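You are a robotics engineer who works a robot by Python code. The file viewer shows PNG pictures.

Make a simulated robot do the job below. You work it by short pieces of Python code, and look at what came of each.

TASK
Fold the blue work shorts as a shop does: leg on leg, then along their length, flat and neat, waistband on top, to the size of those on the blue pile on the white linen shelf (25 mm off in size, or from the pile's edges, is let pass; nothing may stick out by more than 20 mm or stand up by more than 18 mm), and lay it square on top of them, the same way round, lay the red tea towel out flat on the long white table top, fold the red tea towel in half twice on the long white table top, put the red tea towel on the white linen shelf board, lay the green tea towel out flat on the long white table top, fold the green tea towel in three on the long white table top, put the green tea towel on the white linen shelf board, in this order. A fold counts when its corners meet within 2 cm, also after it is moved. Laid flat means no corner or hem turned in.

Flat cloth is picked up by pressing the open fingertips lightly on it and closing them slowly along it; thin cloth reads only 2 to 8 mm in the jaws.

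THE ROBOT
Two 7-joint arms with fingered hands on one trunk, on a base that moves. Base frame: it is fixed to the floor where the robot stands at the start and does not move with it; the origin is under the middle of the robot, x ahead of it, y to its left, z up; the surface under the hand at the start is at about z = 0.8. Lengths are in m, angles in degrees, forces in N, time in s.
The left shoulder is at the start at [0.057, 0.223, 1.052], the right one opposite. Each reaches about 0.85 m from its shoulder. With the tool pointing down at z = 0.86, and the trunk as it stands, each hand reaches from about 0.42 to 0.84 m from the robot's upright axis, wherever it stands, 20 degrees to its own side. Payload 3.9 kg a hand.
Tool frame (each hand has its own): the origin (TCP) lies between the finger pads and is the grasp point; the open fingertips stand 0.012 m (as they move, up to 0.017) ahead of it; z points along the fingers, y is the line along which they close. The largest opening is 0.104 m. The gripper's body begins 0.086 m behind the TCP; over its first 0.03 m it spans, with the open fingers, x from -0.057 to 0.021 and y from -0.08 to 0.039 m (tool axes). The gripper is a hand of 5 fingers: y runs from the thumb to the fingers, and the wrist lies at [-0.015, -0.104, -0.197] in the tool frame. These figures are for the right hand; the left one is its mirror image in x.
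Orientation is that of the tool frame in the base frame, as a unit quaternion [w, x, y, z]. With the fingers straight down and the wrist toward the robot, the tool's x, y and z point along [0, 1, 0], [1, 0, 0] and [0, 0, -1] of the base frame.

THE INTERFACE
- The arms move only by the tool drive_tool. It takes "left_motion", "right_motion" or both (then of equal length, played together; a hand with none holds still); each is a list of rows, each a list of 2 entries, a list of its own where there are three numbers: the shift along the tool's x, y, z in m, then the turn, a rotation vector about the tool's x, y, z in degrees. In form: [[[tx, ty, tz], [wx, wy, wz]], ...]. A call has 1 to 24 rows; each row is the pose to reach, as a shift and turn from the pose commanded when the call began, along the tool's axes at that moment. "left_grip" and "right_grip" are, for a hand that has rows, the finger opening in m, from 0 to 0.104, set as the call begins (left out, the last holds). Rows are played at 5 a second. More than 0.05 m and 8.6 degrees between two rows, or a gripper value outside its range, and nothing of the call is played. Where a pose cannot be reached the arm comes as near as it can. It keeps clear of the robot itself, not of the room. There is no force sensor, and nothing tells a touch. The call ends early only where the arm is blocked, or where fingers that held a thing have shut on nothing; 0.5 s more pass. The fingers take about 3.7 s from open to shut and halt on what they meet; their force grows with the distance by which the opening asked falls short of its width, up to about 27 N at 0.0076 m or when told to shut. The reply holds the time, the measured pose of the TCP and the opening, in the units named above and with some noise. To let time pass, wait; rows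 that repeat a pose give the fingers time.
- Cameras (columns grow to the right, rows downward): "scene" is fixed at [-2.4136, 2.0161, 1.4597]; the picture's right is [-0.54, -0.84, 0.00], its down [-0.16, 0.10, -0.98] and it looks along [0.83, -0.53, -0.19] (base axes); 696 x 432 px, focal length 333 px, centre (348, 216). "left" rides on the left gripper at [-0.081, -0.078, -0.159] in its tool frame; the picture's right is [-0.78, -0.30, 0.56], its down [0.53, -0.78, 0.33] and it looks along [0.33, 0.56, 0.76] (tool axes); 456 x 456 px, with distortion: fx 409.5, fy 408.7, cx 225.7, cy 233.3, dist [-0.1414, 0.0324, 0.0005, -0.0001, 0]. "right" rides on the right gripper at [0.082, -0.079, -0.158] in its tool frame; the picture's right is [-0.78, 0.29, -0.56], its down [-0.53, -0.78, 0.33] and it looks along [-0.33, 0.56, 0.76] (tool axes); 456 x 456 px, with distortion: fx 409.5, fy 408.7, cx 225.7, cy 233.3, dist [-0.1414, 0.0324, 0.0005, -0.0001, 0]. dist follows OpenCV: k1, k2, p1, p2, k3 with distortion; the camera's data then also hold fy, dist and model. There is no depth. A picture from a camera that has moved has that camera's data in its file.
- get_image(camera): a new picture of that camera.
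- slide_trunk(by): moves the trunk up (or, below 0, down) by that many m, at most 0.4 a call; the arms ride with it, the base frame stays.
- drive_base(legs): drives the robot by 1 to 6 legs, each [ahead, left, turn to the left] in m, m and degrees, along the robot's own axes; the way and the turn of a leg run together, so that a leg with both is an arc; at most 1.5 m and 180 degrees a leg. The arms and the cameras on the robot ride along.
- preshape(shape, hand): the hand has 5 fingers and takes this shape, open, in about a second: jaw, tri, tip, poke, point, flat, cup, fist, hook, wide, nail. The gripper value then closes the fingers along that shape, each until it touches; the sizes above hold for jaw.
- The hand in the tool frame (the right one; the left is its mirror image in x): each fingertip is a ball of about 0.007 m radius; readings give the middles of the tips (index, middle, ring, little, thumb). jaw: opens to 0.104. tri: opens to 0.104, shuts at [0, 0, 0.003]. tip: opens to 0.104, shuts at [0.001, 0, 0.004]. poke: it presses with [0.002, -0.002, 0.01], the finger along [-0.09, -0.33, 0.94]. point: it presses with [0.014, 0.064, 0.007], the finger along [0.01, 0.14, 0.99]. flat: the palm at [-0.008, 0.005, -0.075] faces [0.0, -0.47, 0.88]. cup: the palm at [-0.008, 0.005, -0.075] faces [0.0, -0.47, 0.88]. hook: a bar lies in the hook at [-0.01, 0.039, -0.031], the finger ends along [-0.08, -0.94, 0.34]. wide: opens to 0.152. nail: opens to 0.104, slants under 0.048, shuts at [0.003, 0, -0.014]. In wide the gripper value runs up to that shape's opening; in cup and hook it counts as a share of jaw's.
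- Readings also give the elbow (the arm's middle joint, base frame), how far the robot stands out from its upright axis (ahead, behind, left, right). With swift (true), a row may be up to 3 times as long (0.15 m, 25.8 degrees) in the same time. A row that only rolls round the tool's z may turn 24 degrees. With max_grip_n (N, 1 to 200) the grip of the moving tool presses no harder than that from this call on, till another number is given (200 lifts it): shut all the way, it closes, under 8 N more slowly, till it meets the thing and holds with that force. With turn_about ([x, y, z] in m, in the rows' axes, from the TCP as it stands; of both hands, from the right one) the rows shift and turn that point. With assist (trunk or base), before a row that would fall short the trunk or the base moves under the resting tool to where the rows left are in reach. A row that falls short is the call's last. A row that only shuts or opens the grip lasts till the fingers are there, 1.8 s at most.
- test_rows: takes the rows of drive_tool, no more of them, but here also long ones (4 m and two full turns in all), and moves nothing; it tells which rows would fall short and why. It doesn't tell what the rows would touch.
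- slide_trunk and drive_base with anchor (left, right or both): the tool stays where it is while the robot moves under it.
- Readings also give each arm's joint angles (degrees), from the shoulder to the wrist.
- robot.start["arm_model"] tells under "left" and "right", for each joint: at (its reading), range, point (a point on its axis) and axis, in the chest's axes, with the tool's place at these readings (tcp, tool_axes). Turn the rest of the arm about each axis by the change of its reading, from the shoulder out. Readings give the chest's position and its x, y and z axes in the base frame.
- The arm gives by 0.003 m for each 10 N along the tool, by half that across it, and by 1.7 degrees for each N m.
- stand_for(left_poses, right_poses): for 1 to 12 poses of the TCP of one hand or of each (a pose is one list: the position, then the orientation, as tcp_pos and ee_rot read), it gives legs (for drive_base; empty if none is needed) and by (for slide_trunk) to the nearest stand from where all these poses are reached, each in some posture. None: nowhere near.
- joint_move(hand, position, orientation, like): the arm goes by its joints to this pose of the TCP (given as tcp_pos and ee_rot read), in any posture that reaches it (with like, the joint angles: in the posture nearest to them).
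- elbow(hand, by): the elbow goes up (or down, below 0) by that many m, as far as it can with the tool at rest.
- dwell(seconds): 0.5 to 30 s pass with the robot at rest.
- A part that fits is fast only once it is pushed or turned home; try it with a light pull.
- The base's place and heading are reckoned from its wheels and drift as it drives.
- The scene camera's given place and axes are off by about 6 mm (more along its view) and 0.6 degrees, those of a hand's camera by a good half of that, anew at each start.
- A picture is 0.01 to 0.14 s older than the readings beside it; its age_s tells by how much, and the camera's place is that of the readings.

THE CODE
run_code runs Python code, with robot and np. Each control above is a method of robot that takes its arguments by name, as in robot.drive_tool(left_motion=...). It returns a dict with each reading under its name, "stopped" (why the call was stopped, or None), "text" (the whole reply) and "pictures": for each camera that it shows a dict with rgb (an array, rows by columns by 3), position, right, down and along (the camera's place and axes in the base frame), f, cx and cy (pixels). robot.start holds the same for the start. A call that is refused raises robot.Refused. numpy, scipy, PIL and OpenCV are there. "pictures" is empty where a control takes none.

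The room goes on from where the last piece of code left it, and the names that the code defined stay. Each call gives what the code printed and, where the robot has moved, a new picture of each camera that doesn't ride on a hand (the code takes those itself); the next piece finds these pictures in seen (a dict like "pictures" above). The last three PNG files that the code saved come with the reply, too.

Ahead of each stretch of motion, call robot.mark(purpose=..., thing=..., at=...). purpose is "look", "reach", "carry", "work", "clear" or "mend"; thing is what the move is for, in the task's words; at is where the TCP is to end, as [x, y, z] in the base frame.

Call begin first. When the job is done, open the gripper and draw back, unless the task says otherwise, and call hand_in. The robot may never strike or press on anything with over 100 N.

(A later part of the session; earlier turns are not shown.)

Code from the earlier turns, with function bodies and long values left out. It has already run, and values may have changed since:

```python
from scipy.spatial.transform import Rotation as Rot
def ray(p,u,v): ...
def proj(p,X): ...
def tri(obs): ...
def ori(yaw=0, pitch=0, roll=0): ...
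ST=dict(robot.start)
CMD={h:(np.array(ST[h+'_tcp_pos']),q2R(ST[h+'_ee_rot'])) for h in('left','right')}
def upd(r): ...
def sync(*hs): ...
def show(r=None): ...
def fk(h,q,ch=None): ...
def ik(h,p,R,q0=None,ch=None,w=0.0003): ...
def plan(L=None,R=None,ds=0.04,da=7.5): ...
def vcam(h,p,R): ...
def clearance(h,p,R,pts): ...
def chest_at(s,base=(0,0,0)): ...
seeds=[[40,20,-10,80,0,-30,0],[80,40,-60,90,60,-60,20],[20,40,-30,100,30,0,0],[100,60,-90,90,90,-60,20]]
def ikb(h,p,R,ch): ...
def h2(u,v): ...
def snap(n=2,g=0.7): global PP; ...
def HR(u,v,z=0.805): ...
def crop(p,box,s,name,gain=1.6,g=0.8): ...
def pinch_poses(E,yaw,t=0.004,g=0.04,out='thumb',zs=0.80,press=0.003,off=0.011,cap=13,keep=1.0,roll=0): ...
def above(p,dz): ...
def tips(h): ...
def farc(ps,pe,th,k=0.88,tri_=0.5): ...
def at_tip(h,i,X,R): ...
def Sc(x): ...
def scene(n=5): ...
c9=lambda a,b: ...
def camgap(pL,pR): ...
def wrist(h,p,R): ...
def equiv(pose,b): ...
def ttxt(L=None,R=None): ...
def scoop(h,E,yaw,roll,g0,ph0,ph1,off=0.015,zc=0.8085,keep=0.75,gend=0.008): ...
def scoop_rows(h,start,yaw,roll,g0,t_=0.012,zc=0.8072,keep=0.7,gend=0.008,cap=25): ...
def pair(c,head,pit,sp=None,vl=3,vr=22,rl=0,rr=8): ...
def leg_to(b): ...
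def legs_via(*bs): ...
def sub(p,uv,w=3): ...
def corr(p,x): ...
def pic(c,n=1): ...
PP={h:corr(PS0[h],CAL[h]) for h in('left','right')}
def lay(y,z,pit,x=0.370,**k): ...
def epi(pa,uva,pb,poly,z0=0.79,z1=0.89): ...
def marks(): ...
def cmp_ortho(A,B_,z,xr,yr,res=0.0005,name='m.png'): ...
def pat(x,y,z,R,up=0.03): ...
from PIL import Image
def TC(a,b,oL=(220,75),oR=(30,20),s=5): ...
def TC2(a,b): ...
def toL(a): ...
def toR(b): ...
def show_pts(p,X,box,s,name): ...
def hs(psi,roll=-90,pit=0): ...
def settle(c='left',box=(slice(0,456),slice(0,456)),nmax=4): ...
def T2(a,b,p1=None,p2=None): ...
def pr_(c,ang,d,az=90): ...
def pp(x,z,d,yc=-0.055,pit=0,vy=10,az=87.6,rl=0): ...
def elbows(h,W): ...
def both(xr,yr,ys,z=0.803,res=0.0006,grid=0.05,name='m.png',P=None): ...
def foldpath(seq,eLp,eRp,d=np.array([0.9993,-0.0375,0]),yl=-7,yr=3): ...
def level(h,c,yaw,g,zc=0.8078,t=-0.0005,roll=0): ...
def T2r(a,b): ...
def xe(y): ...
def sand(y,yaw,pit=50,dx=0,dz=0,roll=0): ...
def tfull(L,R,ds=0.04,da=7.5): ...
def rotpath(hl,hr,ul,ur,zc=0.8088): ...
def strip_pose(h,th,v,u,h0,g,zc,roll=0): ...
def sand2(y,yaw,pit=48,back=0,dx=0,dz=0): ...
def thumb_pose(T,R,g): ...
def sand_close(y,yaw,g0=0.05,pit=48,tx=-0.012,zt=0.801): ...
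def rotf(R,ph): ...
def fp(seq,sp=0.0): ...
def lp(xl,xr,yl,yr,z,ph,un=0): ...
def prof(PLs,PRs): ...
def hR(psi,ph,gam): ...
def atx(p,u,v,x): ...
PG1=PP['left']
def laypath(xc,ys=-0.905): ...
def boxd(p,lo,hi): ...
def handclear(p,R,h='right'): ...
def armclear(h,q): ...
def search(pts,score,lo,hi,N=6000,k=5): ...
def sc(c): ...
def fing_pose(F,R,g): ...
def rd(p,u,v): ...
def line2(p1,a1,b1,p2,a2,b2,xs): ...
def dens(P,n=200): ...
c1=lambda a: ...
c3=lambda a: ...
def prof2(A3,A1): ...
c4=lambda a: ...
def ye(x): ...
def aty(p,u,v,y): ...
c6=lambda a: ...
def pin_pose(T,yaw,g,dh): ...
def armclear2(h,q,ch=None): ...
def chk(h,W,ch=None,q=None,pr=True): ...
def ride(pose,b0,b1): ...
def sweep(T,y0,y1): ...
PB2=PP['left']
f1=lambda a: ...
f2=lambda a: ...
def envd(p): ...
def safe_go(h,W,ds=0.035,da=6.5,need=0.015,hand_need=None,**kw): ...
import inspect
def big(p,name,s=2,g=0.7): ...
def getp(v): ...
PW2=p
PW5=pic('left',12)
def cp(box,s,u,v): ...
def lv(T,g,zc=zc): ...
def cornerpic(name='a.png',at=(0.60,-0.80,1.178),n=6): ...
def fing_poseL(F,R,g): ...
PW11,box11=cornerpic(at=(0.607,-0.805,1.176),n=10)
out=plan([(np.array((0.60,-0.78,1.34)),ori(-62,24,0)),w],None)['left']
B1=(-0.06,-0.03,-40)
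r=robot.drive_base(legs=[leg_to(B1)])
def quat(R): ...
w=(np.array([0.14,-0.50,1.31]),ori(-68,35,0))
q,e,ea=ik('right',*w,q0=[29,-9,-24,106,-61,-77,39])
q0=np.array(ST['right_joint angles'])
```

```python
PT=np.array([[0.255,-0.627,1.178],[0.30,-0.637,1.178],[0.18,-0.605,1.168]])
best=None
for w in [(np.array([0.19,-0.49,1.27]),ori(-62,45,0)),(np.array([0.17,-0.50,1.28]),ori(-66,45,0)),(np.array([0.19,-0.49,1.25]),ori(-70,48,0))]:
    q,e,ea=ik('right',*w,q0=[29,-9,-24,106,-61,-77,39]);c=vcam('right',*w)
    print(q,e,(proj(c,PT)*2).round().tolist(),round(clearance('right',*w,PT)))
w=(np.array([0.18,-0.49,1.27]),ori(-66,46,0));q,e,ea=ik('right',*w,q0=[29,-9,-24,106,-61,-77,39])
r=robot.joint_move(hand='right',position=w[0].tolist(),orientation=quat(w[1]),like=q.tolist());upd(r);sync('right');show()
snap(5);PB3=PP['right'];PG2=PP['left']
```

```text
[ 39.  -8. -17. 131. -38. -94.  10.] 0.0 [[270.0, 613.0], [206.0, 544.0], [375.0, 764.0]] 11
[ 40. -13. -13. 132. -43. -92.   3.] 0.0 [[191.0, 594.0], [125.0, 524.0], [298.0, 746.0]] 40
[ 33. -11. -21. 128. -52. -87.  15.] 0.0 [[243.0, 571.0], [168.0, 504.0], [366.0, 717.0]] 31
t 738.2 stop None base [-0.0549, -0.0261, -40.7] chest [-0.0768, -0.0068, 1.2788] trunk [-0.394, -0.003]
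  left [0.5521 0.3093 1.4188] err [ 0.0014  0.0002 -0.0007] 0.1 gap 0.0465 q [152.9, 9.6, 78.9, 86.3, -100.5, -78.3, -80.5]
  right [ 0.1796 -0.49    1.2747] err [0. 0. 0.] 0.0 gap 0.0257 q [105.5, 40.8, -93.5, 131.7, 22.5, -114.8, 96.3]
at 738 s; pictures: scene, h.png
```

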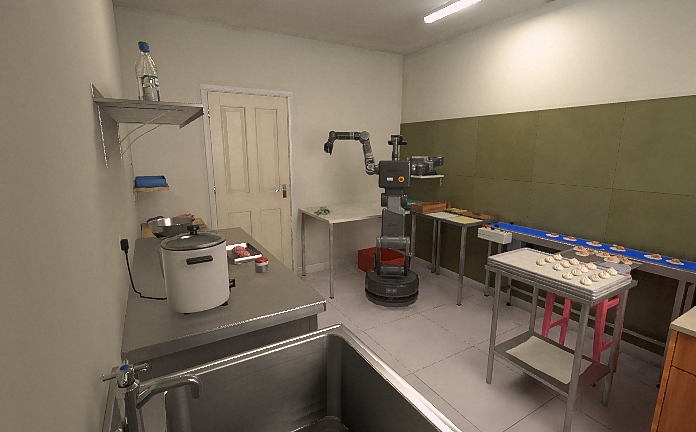

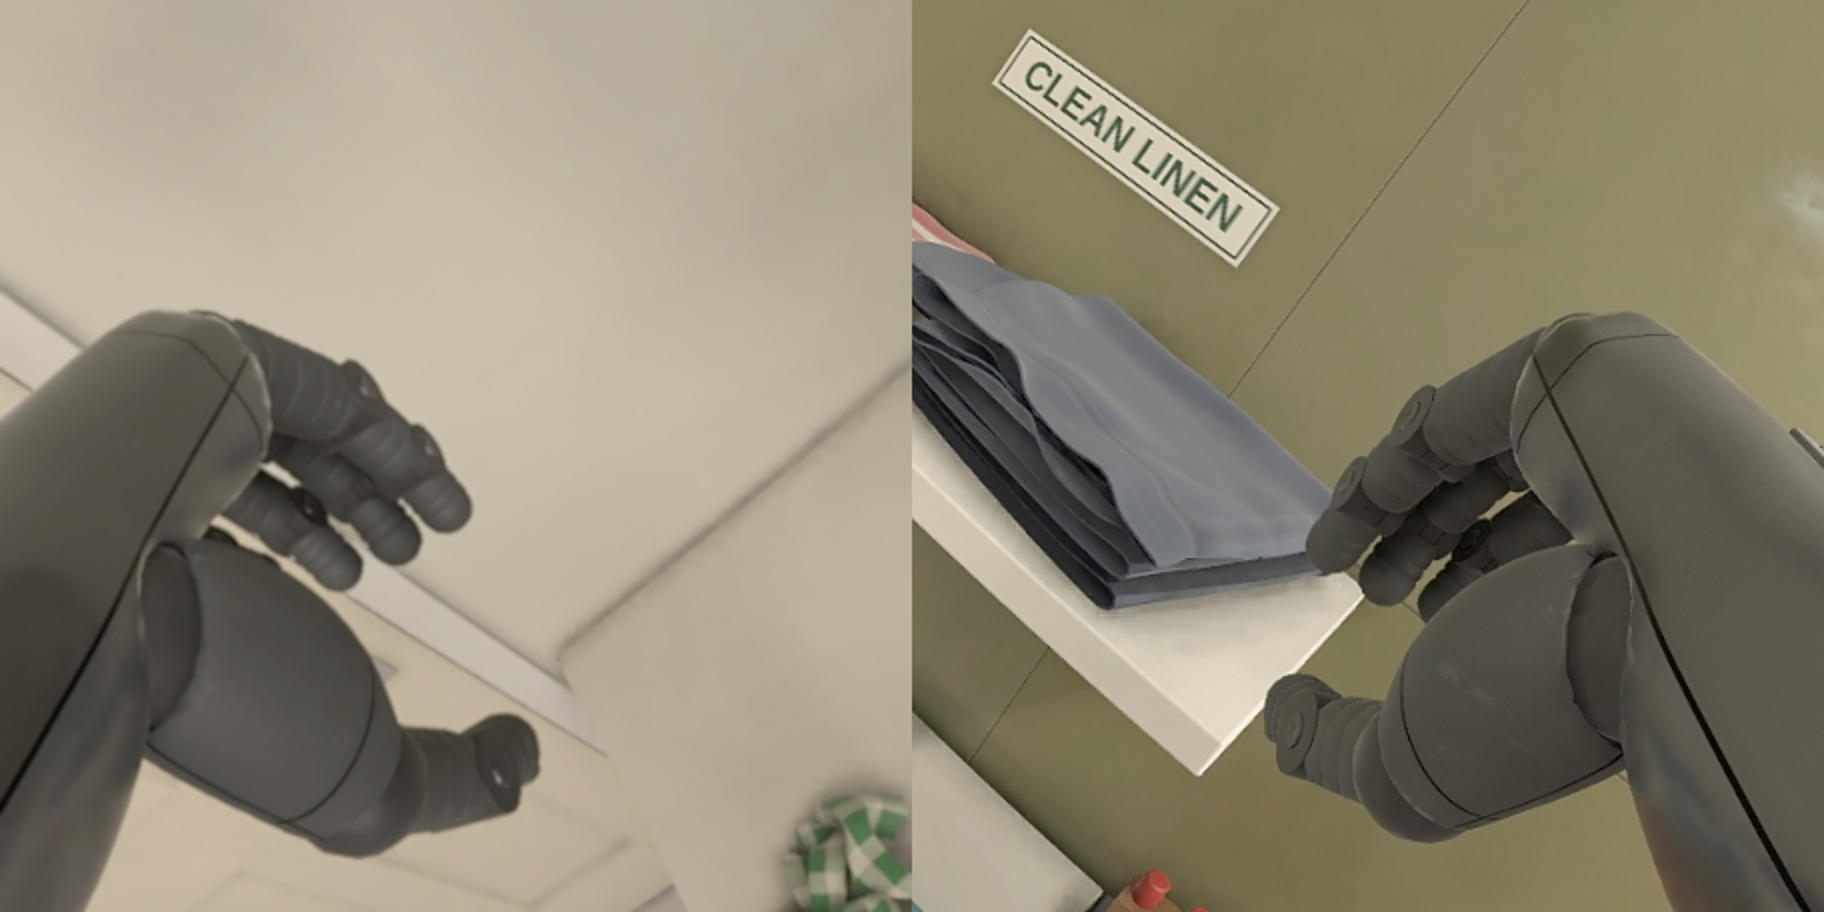

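```python
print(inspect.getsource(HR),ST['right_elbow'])
for nm,uv,z in [('pile FL',(1110,609),1.169),('pile front',(1000,487),1.169),('pile front',(915,392),1.169),('pile left',(1310,573),1.169),('board corner',(1221,748),1.1685),('board corner low',(1199,775),1.1405),('board edge',(915,468),1.1685),('board left',(1360,600),1.1685),('top FL',(1158,565),1.205),('mid FL',(1128,577),1.19)]:
    print(nm,HR(*uv,z))
crop(PB3,(20,190,180,330),7,'a.png',gain=2.2)
```

```text
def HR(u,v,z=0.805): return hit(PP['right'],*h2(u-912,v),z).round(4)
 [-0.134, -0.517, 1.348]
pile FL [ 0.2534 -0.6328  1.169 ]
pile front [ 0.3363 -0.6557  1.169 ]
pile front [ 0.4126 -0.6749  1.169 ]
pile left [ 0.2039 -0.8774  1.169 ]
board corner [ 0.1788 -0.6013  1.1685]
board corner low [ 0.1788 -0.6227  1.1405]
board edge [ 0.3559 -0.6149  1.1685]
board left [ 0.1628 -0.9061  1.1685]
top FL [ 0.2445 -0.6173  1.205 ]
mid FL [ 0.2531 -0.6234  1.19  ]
at 738 s; pictures: a.png
```

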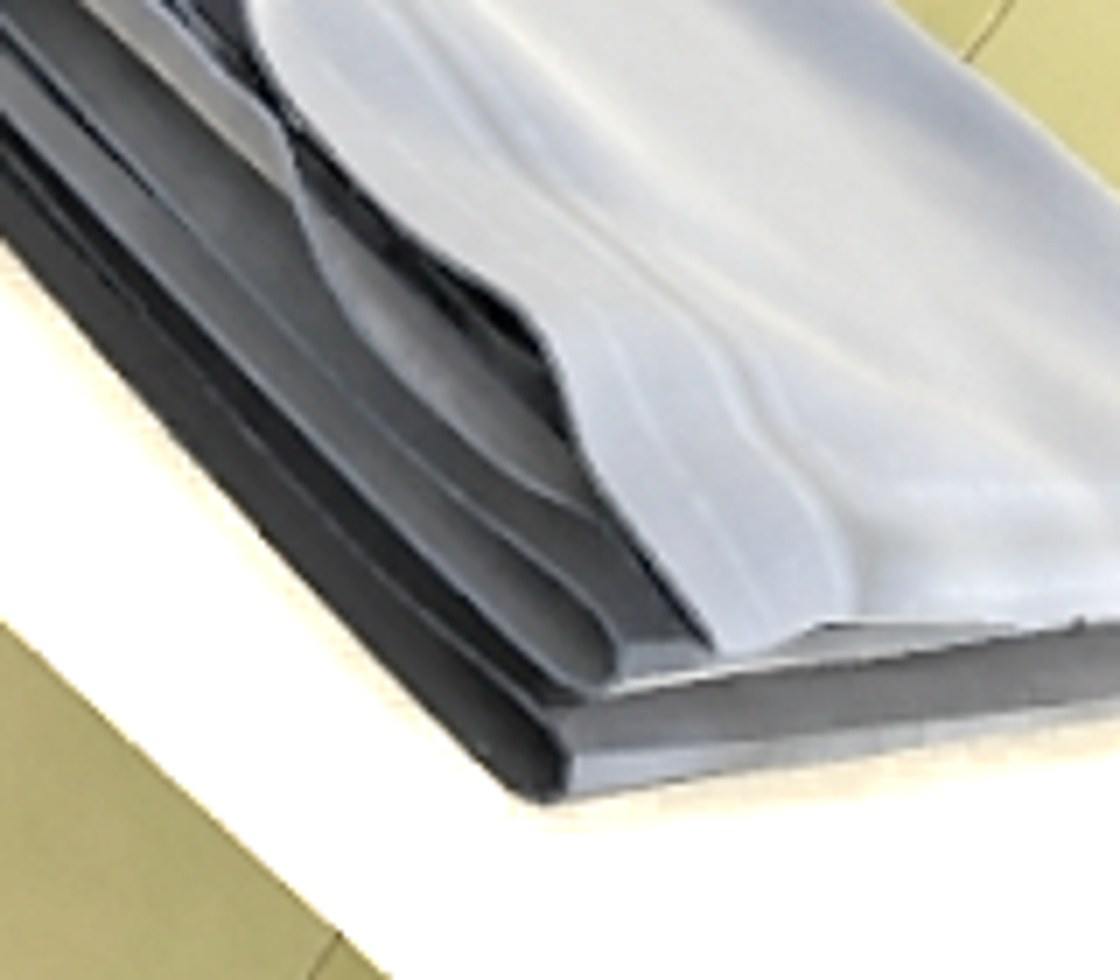

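```python
Rp=ori(-88,48,0)
W=[fing_pose((0.272,-0.575,1.215),ori(-80,48,0),0.104),fing_pose((0.278,-0.612,1.182),Rp,0.104),fing_pose((0.278,-0.622,1.1795),Rp,0.104)]
print(tfull(None,W+[fing_pose((0.268,-0.66,1.1795),Rp,0.104)]))
out=plan(None,W,[0.012,0.012,0.006],4)['right'];print(len(out),chk('right',out,pr=False))
ok=safe_go('right',W,ds=[0.012,0.012,0.006],da=4,rg=0.104,need=0.03,hand_need=-0.03)
snap(3);print(tips('right'))
```

```text
every row is in reach
19 (np.float64(0.14640662431878174), array([  96.,   17., -115.,   86.,   23., -109.,  116.]))
arm 0.146 hand body 0.008 every row is in reach
t 743.1 stop None base [-0.0549, -0.0261, -40.7] chest [-0.0756, -0.0062, 1.279] trunk [-0.394, -0.003]
  left [0.553  0.3095 1.4184] err [ 0.0023  0.0004 -0.0011] 0.2 gap 0.0465 q [152.9, 9.4, 78.9, 86.4, -100.5, -78.3, -80.6]
  right [ 0.2804 -0.5798  1.1398] err [0.0009 0.     0.0018] 0.5 gap 0.0955 q [92.5, 18.6, -109.2, 86.9, 16.2, -111.4, 111.7]
elbow [-0.011, -0.475, 1.287]
[[ 0.2879 -0.6196  1.1786]
 [ 0.271  -0.6229  1.1822]
 [ 0.2542 -0.6214  1.1845]
 [ 0.2386 -0.6047  1.195 ]
 [ 0.279  -0.5419  1.0947]]
at 746 s; pictures: scene, h.png
```

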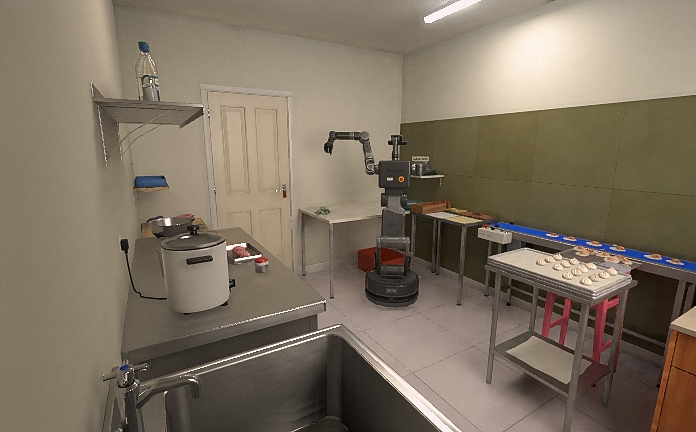

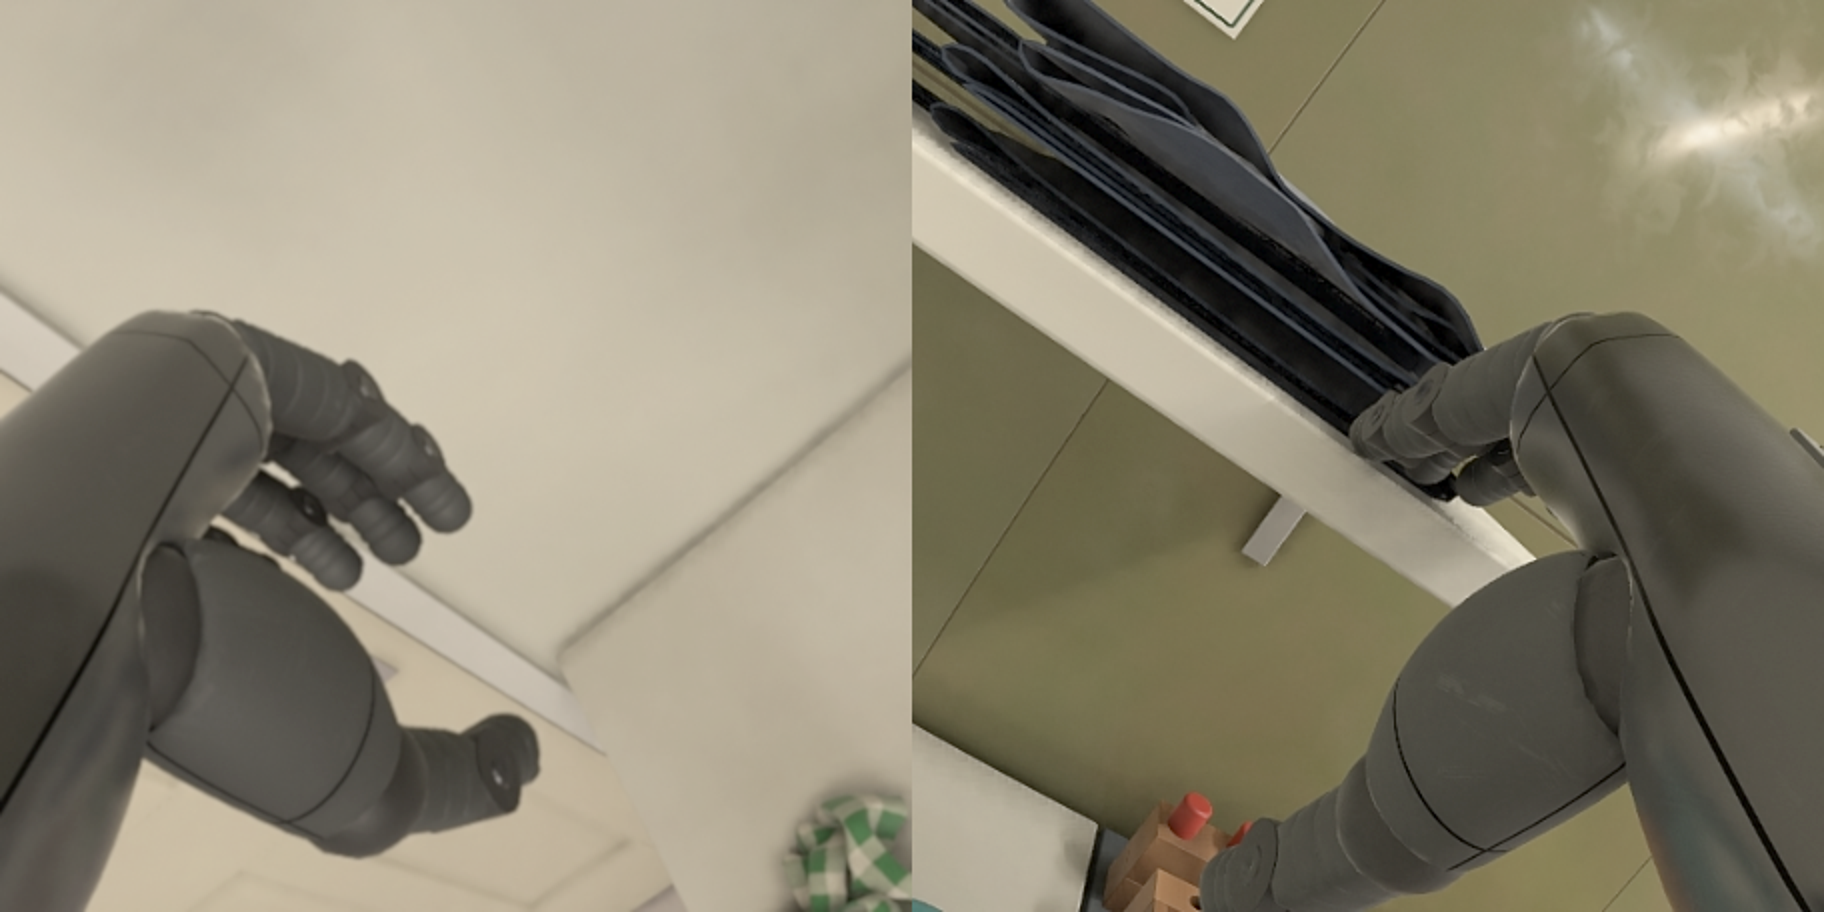

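```python
r=robot.test_rows(right_motion=[[[0,0,0],[0,0,0]]]);print(r['text'][:600])
show();print(CMD['right'][0].round(4))
p=pic('right',4);PB4=p
crop(p,(170,130,330,290),6,'a.png',gain=2.4)
```

```text
every row is in reach
right fingertips at the last pose, as now bent (base frame): [[0.288, -0.62, 1.178], [0.271, -0.622, 1.181], [0.254, -0.621, 1.183], [0.238, -0.606, 1.194], [0.279, -0.542, 1.094]]
t 743.1 stop None base [-0.0549, -0.0261, -40.7] chest [-0.0756, -0.0062, 1.279] trunk [-0.394, -0.003]
  left [0.553  0.3095 1.4184] err [ 0.0023  0.0004 -0.0011] 0.2 gap 0.0465 q [152.9, 9.4, 78.9, 86.4, -100.5, -78.3, -80.6]
  right [ 0.2804 -0.5798  1.1398] err [0.0009 0.     0.0018] 0.5 gap 0.0955 q [92.5, 18.6, -109.2, 86.9, 16.2, -111.4, 111.7]
[ 0.2795 -0.5798  1.138 ]
at 750 s; pictures: scene, a.png
```

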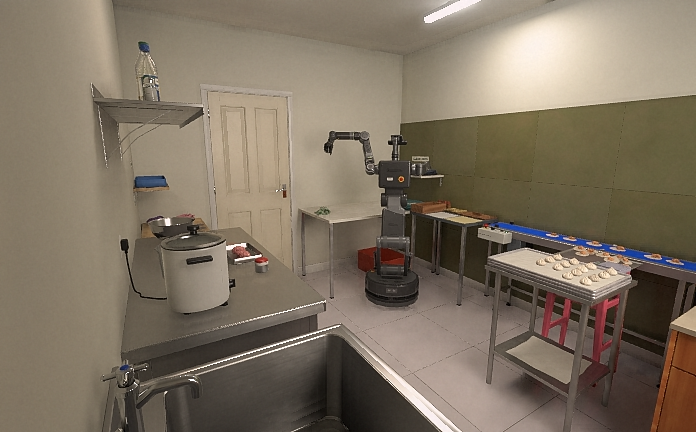

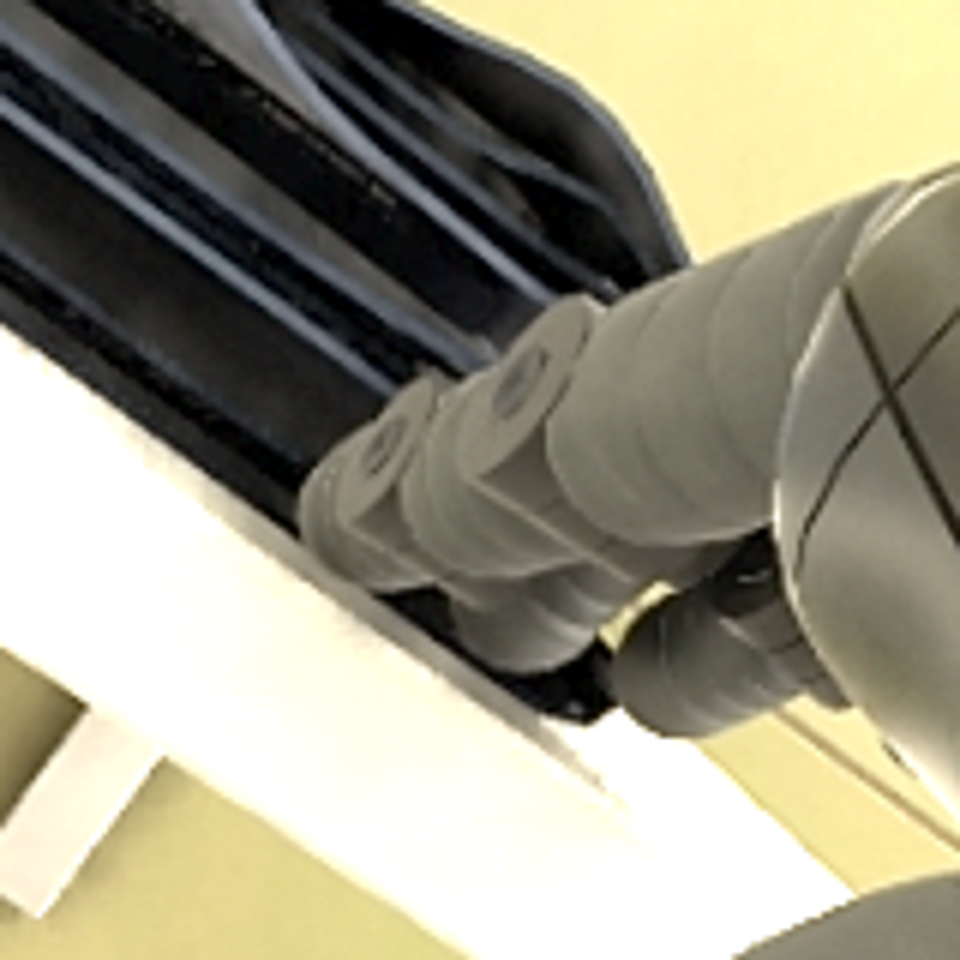

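```python
W=[fing_pose((0.278,-0.623,1.183),Rp,0.104),fing_pose((0.277,-0.630,1.1825),Rp,0.104),fing_pose((0.269,-0.657,1.1825),Rp,0.104)]
ok=safe_go('right',W,ds=[0.004,0.005,0.004],da=4,need=0.03,hand_need=-0.03)
print(tips('right'));PB5=pic('right',2)
if ok:
    robot.mark(purpose='clear',thing='blue pile',at=[0.2,-0.49,1.27])
    W=[fing_pose((0.271,-0.635,1.186),Rp,0.104),fing_pose((0.262,-0.585,1.23),ori(-82,47,0),0.104),(np.array([0.21,-0.50,1.29]),ori(-68,38,0))]
    ok=safe_go('right',W,ds=[0.012,0.025,0.035],da=6,rg=0.04,need=0.03,hand_need=-0.03)
snap(5);PB6=PP['right']
```

```text
arm 0.126 hand body -0.027 every row is in reach
t 754.5 stop None base [-0.055, -0.0261, -40.7] chest [-0.0761, -0.0063, 1.2794] trunk [-0.394, -0.003]
  left [0.5525 0.3095 1.4187] err [ 0.0018  0.0004 -0.0008] 0.0 gap 0.0465 q [152.9, 9.5, 78.9, 86.5, -100.4, -78.3, -80.6]
  right [ 0.2708 -0.6145  1.1421] err [0.0003 0.0003 0.0011] 0.5 gap 0.0948 q [93.3, 21.9, -110.4, 85.5, 15.7, -106.8, 111.3]
elbow [-0.027, -0.485, 1.291]
[[ 0.2778 -0.6542  1.1836]
 [ 0.2616 -0.6565  1.1838]
 [ 0.2444 -0.6561  1.1867]
 [ 0.2289 -0.6394  1.1973]
 [ 0.2695 -0.5766  1.097 ]]
arm 0.132 hand body -0.016 every row is in reach
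t 758.5 stop None base [-0.055, -0.0261, -40.7] chest [-0.0763, -0.007, 1.2787] trunk [-0.394, -0.003]
  left [0.5525 0.3091 1.4186] err [ 0.0018  0.     -0.0009] 0.2 gap 0.0465 q [152.9, 9.6, 78.9, 86.3, -100.5, -78.3, -80.5]
  right [ 0.2097 -0.4999  1.29  ] err [-0.0003  0.0001  0.    ] 0.2 gap 0.039 q [111.2, 37.0, -93.4, 120.7, 35.2, -109.4, 96.0]
elbow [-0.119, -0.506, 1.377]
at 758 s; pictures: scene, h.png
```

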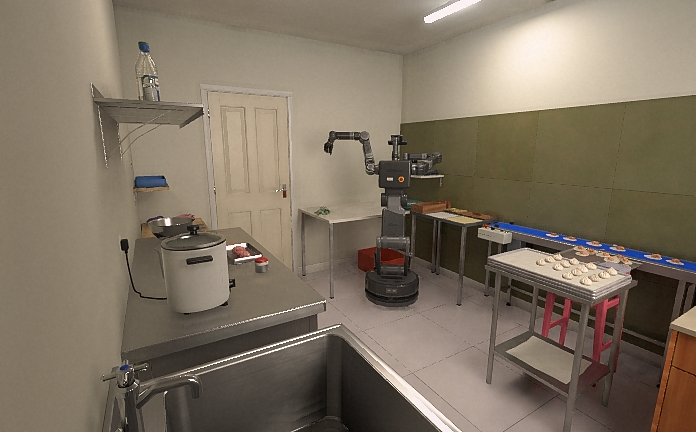

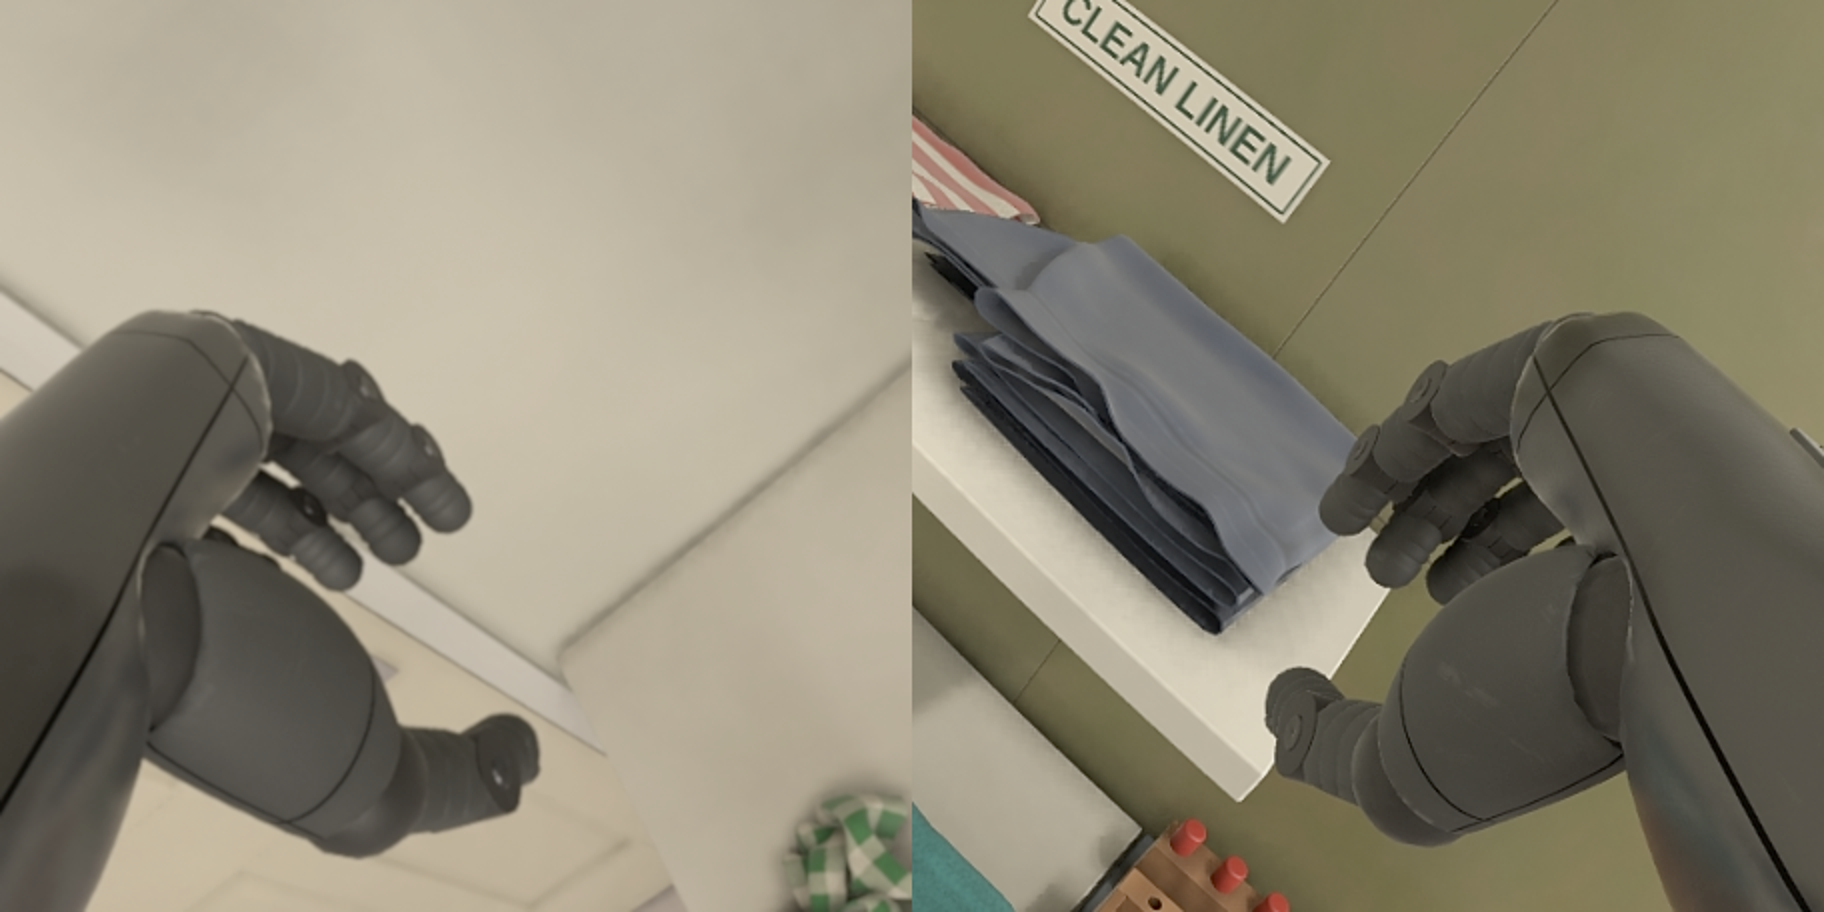

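```python
a=HR(1217,634,1.170);b=HR(962,392,1.170);c_=HR(1260,778,1.170);d=HR(915,447,1.170)
print(a,b,np.degrees(np.arctan2(*(b-a)[1::-1])),c_,d,np.degrees(np.arctan2(*(d-c_)[1::-1])))
u=(d-c_)[:2];u/=np.linalg.norm(u);n=np.array([u[1],-u[0]]);print('FL from left end, from front',(a-c_)[:2]@u,(a-c_)[:2]@n,'FR',(b-c_)[:2]@u,(b-c_)[:2]@n)
crop(PB6,(0,80,230,330),4,'a.png',gain=2.0)
p=PG1 if 'rgb' in PG1 else PG1[list(PG1)[0]];print(type(PG1),list(PG1)[:4],np.round(p['position'],3));Image.fromarray(big(p,'')).save('b.png')
```

```text
[ 0.2319 -0.6641  1.17  ] [ 0.4078 -0.6761  1.17  ] -3.90270434141546 [ 0.1804 -0.6002  1.17  ] [ 0.3801 -0.6137  1.17  ] -3.8673909314426878
FL from left end, from front 0.05569261842306024 0.06028094436207366 FR 0.23200143326747044 0.060389609717562125
<class 'dict'> ['position', 'right', 'down', 'along'] [-0.004  0.184  1.222]
at 758 s; pictures: a.png, b.png
```

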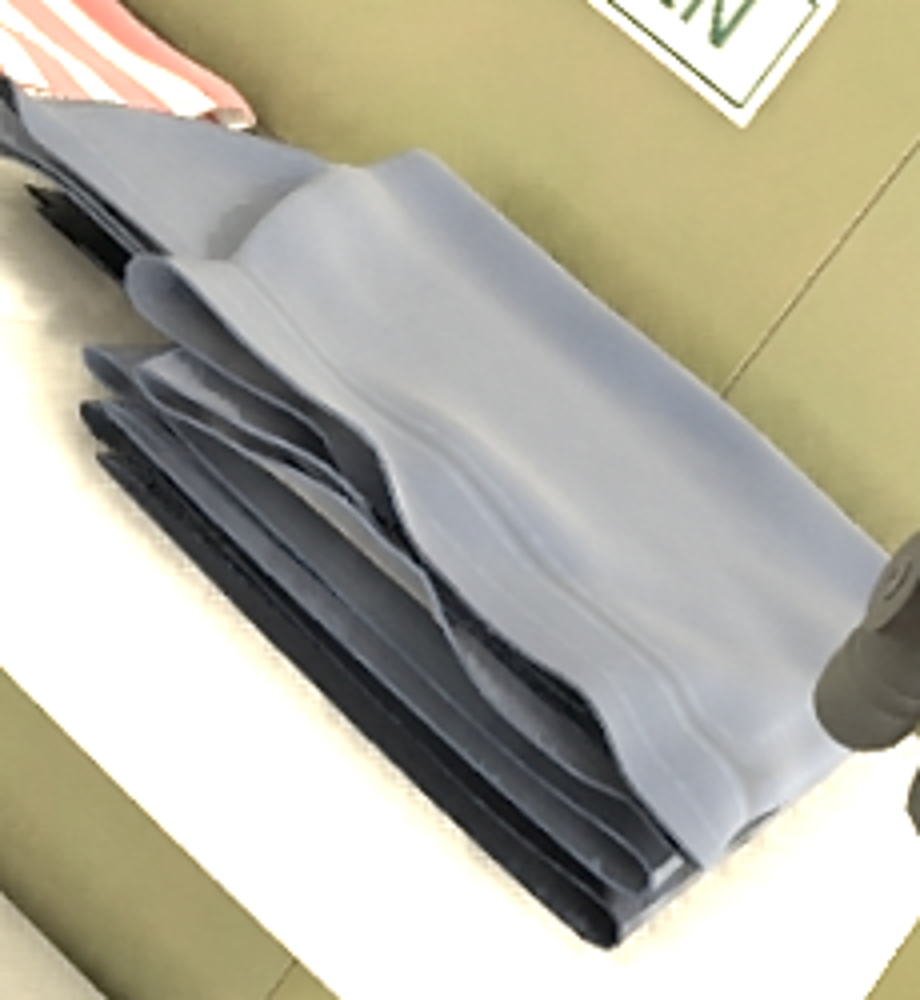

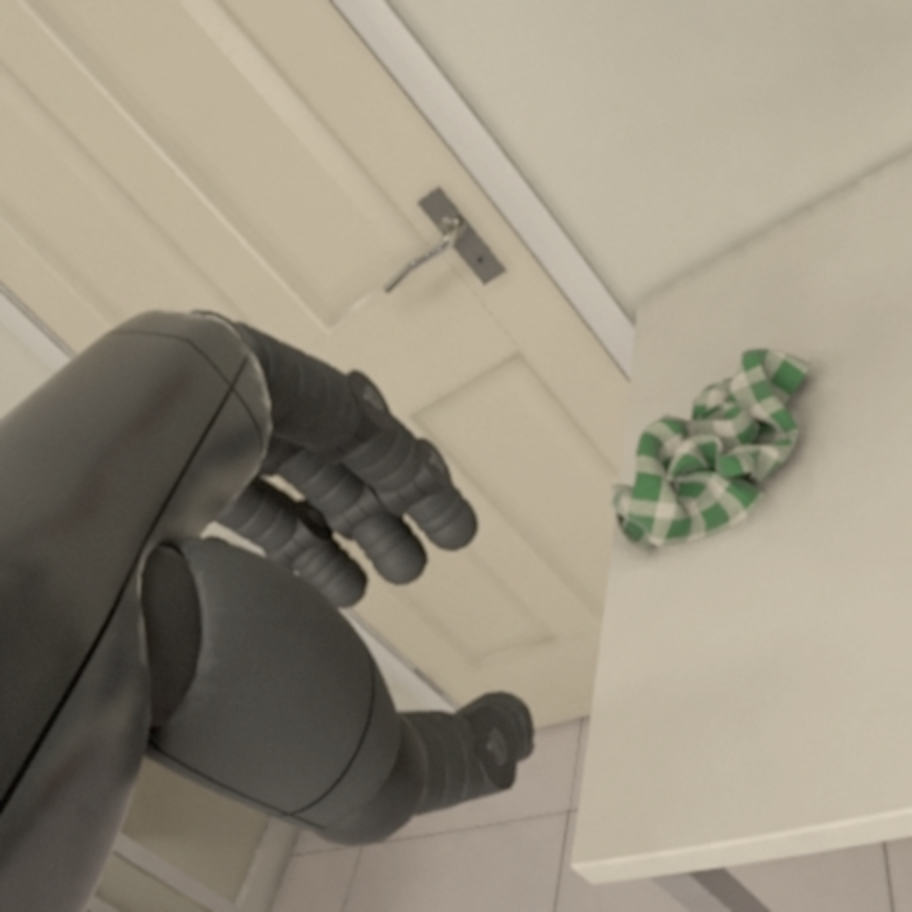

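```python
ims=[np.array(Image.fromarray((np.clip(p['rgb']/255.*2.0,0,1)**0.7*255).astype(np.uint8)).crop(b).resize(((b[2]-b[0])*s,(b[3]-b[1])*s),Image.BICUBIC)) for p,b,s in [(PB5,(0,0,300,260),4)]]
Image.fromarray(ims[0]).save('a.png')
crop(PB6,(20,85,90,125),14,'b.png',gain=1.2)
print(np.round(PB5['position'],3),np.round(PB6['position'],3))
```

```text
[ 0.341 -0.442  1.189] [ 0.221 -0.324  1.366]
at 758 s; pictures: a.png, b.png
```

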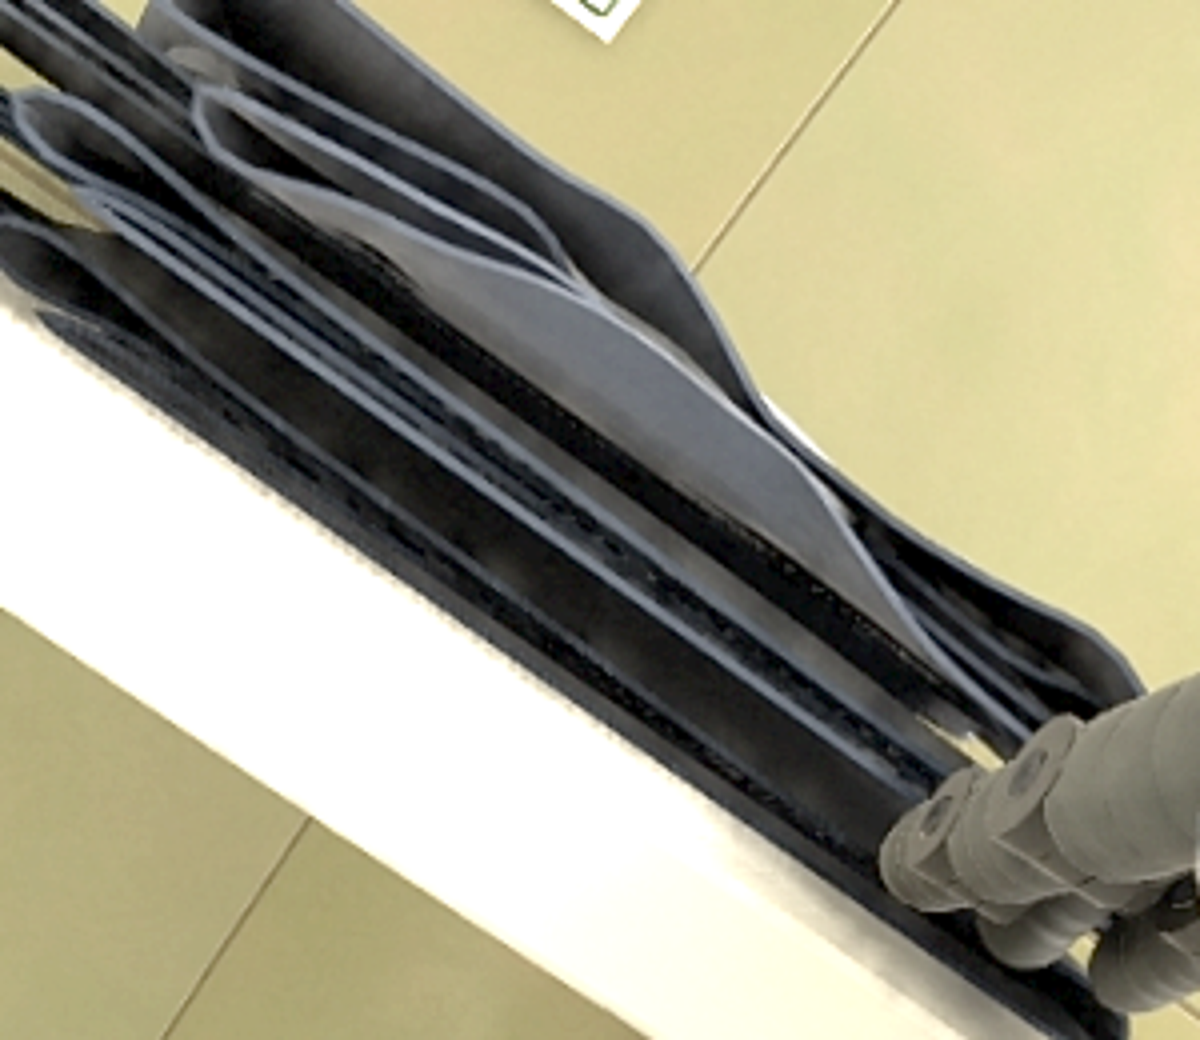

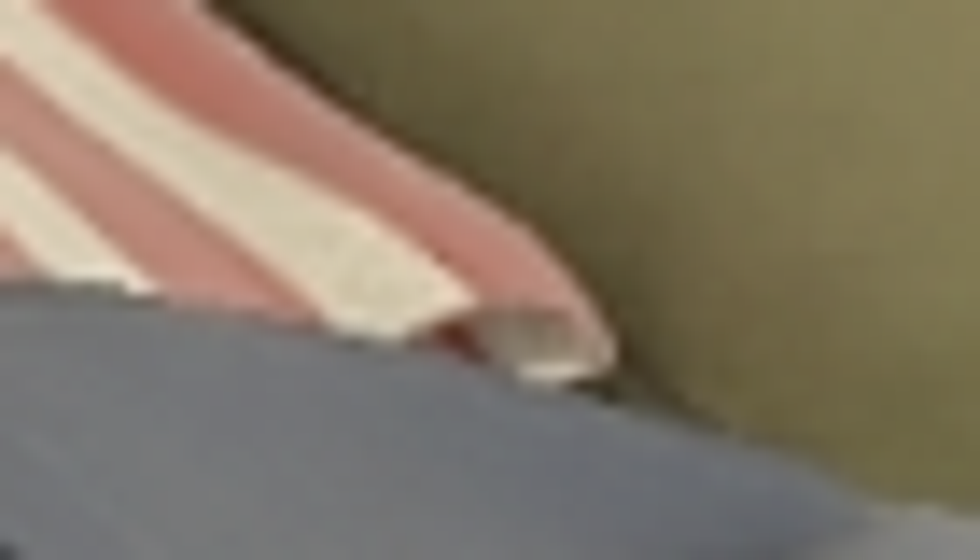

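```python
def aty2(p,u,v,y0,k=-0.068,x0=0.232):
    r=ray(p,u,v);o=np.array(p['position']);t=(y0+k*(o[0]-x0)-o[1])/(r[1]-k*r[0]);return (o+t*r).round(4)
for nm,pts,y0 in [('top waistband',[(345,0),(450,85),(540,160),(640,215),(695,270),(765,410),(900,520),(1000,585),(1090,625),(1140,690)],-0.678),('third layer',[(260,180),(400,228),(590,298),(780,440),(930,650),(1020,740)],-0.675),('pile top',[(60,95),(130,135),(230,235),(500,435),(800,650),(960,765)],-0.667),('pile lower top',[(30,220),(80,260),(300,445),(600,660),(850,835)],-0.664),('board',[(50,330),(400,580),(800,860)],-0.664)]:
    print(nm,[tuple(aty2(PB5,*cp((0,0),4,*uv),y0)[[0,2]].tolist()) for uv in pts])
print('loop',tri([(PB5,*cp((0,0),4,160,8)),(PB6,*cp((0,80),4,135,285))]))
print('peak',tri([(PB5,*cp((0,0),4,650,222)),(PB6,*cp((0,80),4,378,448))]))
print('peak2',tri([(PB5,*cp((0,0),4,1090,625)),(PB6,*cp((0,80),4,590,700))]))
print('pile FR top',tri([(PB5,*cp((0,0),4,18,100)),(PB6,*cp((0,80),4,85,355))]))
for y0 in (-0.68,-0.69): print('loop top',aty2(PB6,*cp((0,80),4,165,258),y0),aty2(PB6,*cp((0,80),4,200,285),y0),aty2(PB6,*cp((0,80),4,280,365),y0))
```

```text
top waistband [(0.4059, 1.2291), (0.3877, 1.2282), (0.3718, 1.2273), (0.3563, 1.2295), (0.3457, 1.2279), (0.3262, 1.218), (0.3012, 1.2171), (0.2836, 1.2185), (0.2689, 1.222), (0.2566, 1.2189)]
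third layer [(0.4005, 1.202), (0.3814, 1.2079), (0.355, 1.2156), (0.3222, 1.2155), (0.287, 1.2043), (0.2681, 1.2016)]
pile top [(0.4262, 1.1955), (0.4157, 1.1965), (0.3976, 1.1934), (0.3537, 1.1926), (0.3037, 1.1929), (0.2755, 1.1932)]
pile lower top [(0.4193, 1.1799), (0.4111, 1.1794), (0.3742, 1.1761), (0.3256, 1.1757), (0.2832, 1.1759)]
board [(0.4093, 1.1696), (0.3535, 1.169), (0.2869, 1.1689)]
loop (array([ 0.42229605, -0.67493912,  1.2127326 ]), [0.0021, 0.0021])
peak (array([ 0.35122749, -0.67161392,  1.2256471 ]), [0.0029, 0.0029])
peak2 (array([ 0.27293277, -0.66080123,  1.21786775]), [0.0024, 0.0024])
pile FR top (array([ 0.42657624, -0.67336146,  1.19128397]), [0.0011, 0.0011])
loop top [ 0.4322 -0.6936  1.2161] [ 0.4196 -0.6928  1.2173] [ 0.3888 -0.6907  1.2161]
loop top [ 0.4382 -0.704   1.2119] [ 0.4252 -0.7031  1.2131] [ 0.3935 -0.701   1.2119]
at 758 s; pictures: none, as the robot has not moved
```

```python
L_=[]
tgt=np.array([0.34,-0.68,1.21])
def scan(n,v,d=0):
    if isinstance(v,dict):
        if 'rgb' in v and 'position' in v:
            try:
                dd=tgt-np.array(v['position'])
                if np.linalg.norm(dd)<0.75 and dd@np.array(v['along'])>0.7*np.linalg.norm(dd):
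                    u=proj(v,tgt[None])[0]
                    if 0<u[0]<456 and 0<u[1]<456: L_.append((n,v))
            except Exception as e: pass
        elif d<2:
            for k,x in list(v.items()): scan(n+'.'+str(k),x,d+1)
for n,v in list(globals().items()):
    if n not in('L_','v','x'): scan(n,v)
seen_=set();U=[]
for n,v in L_:
    key=v['rgb'].tobytes()[:3000]
    if key in seen_: continue
    seen_.add(key);U.append((n,v));print(n,np.round(v['position'],3))
ims=[np.array(Image.fromarray(((v['rgb']/255.)**0.6*255).astype(np.uint8)).resize((380,380))) for n,v in U][:20]
while len(ims)%5: ims.append(np.zeros_like(ims[0]))
Image.fromarray(np.concatenate([np.concatenate(ims[i:i+5],1) for i in range(0,len(ims),5)],0)).save('a.png')
```

```text
c [ 0.209 -0.302  1.297]
P3.right [ 0.387 -0.368  1.577]
PP.right [ 0.221 -0.324  1.366]
PS0.left [ 0.335 -0.496  1.569]
PS0.right [ 0.237 -0.481  1.574]
C2 [ 0.385 -0.374  1.67 ]
Bq [ 0.116 -0.521  1.614]
PV5 [ 0.714 -0.456  1.478]
PV6 [ 0.717 -0.388  1.239]
PB1 [ 0.251 -0.448  1.521]
PB2 [ 0.556 -0.378  1.491]
PB3 [ 0.182 -0.306  1.33 ]
PB4 [ 0.35  -0.409  1.186]
PB5 [ 0.341 -0.442  1.189]
at 758 s; pictures: a.png
```

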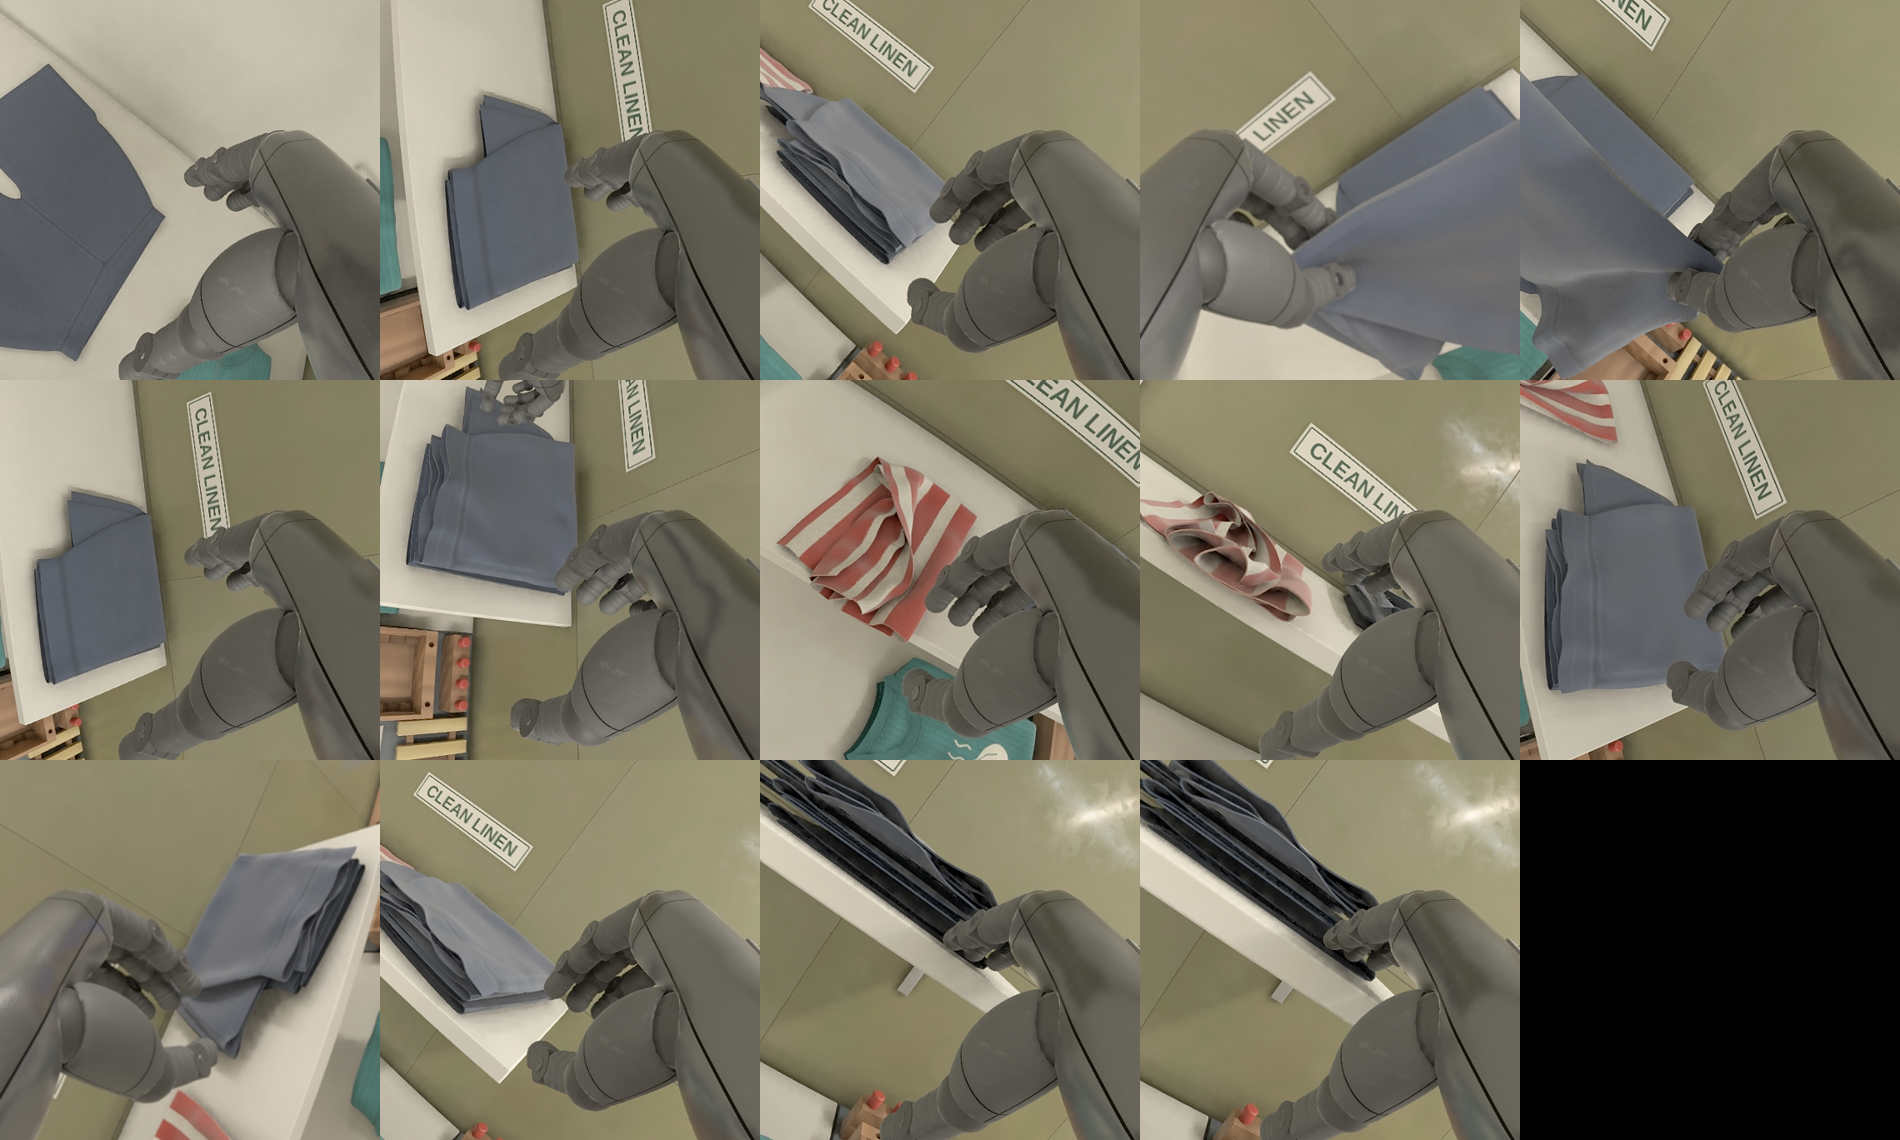

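```python
print('rear crease right end',tri([(PW5,*h2(630,298)),(PW11,*h2(652,165)),(PW2,*h2(665,62))]))
print('flap upper tip',tri([(PW5,*h2(722,436)),(PW11,*h2(808,402)),(PW2,*h2(762,420))]))
print('flap lower tip',tri([(PW5,*h2(745,493)),(PW11,*h2(829,477)),(PW2,*h2(772,472))]))
print('pile flap',tri([(PW5,*h2(686,478)),(PW11,*h2(742,432)),(PW2,*h2(712,397))]))
crop(PW5,(300,30,456,260),5,'a.png',gain=2.2)
crop(PB3,(0,110,240,330),5,'b.png',gain=2.0)
crop(PB2,(200,90,456,370),4,'c.png',gain=2.0)
```

```text
rear crease right end (array([ 0.47722174, -0.90673944,  1.22820259]), [0.0009, 0.0009, 0.0004])
flap upper tip (array([ 0.5398158 , -0.72622348,  1.20588781]), [0.0011, 0.0006, 0.0008])
flap lower tip (array([ 0.5461463 , -0.72268711,  1.1870669 ]), [0.0006, 0.0001, 0.0006])
pile flap (array([ 0.54789528, -0.76468102,  1.18693839]), [0.0005, 0.0004, 0.0006])
at 758 s; pictures: a.png, b.png, c.png
```

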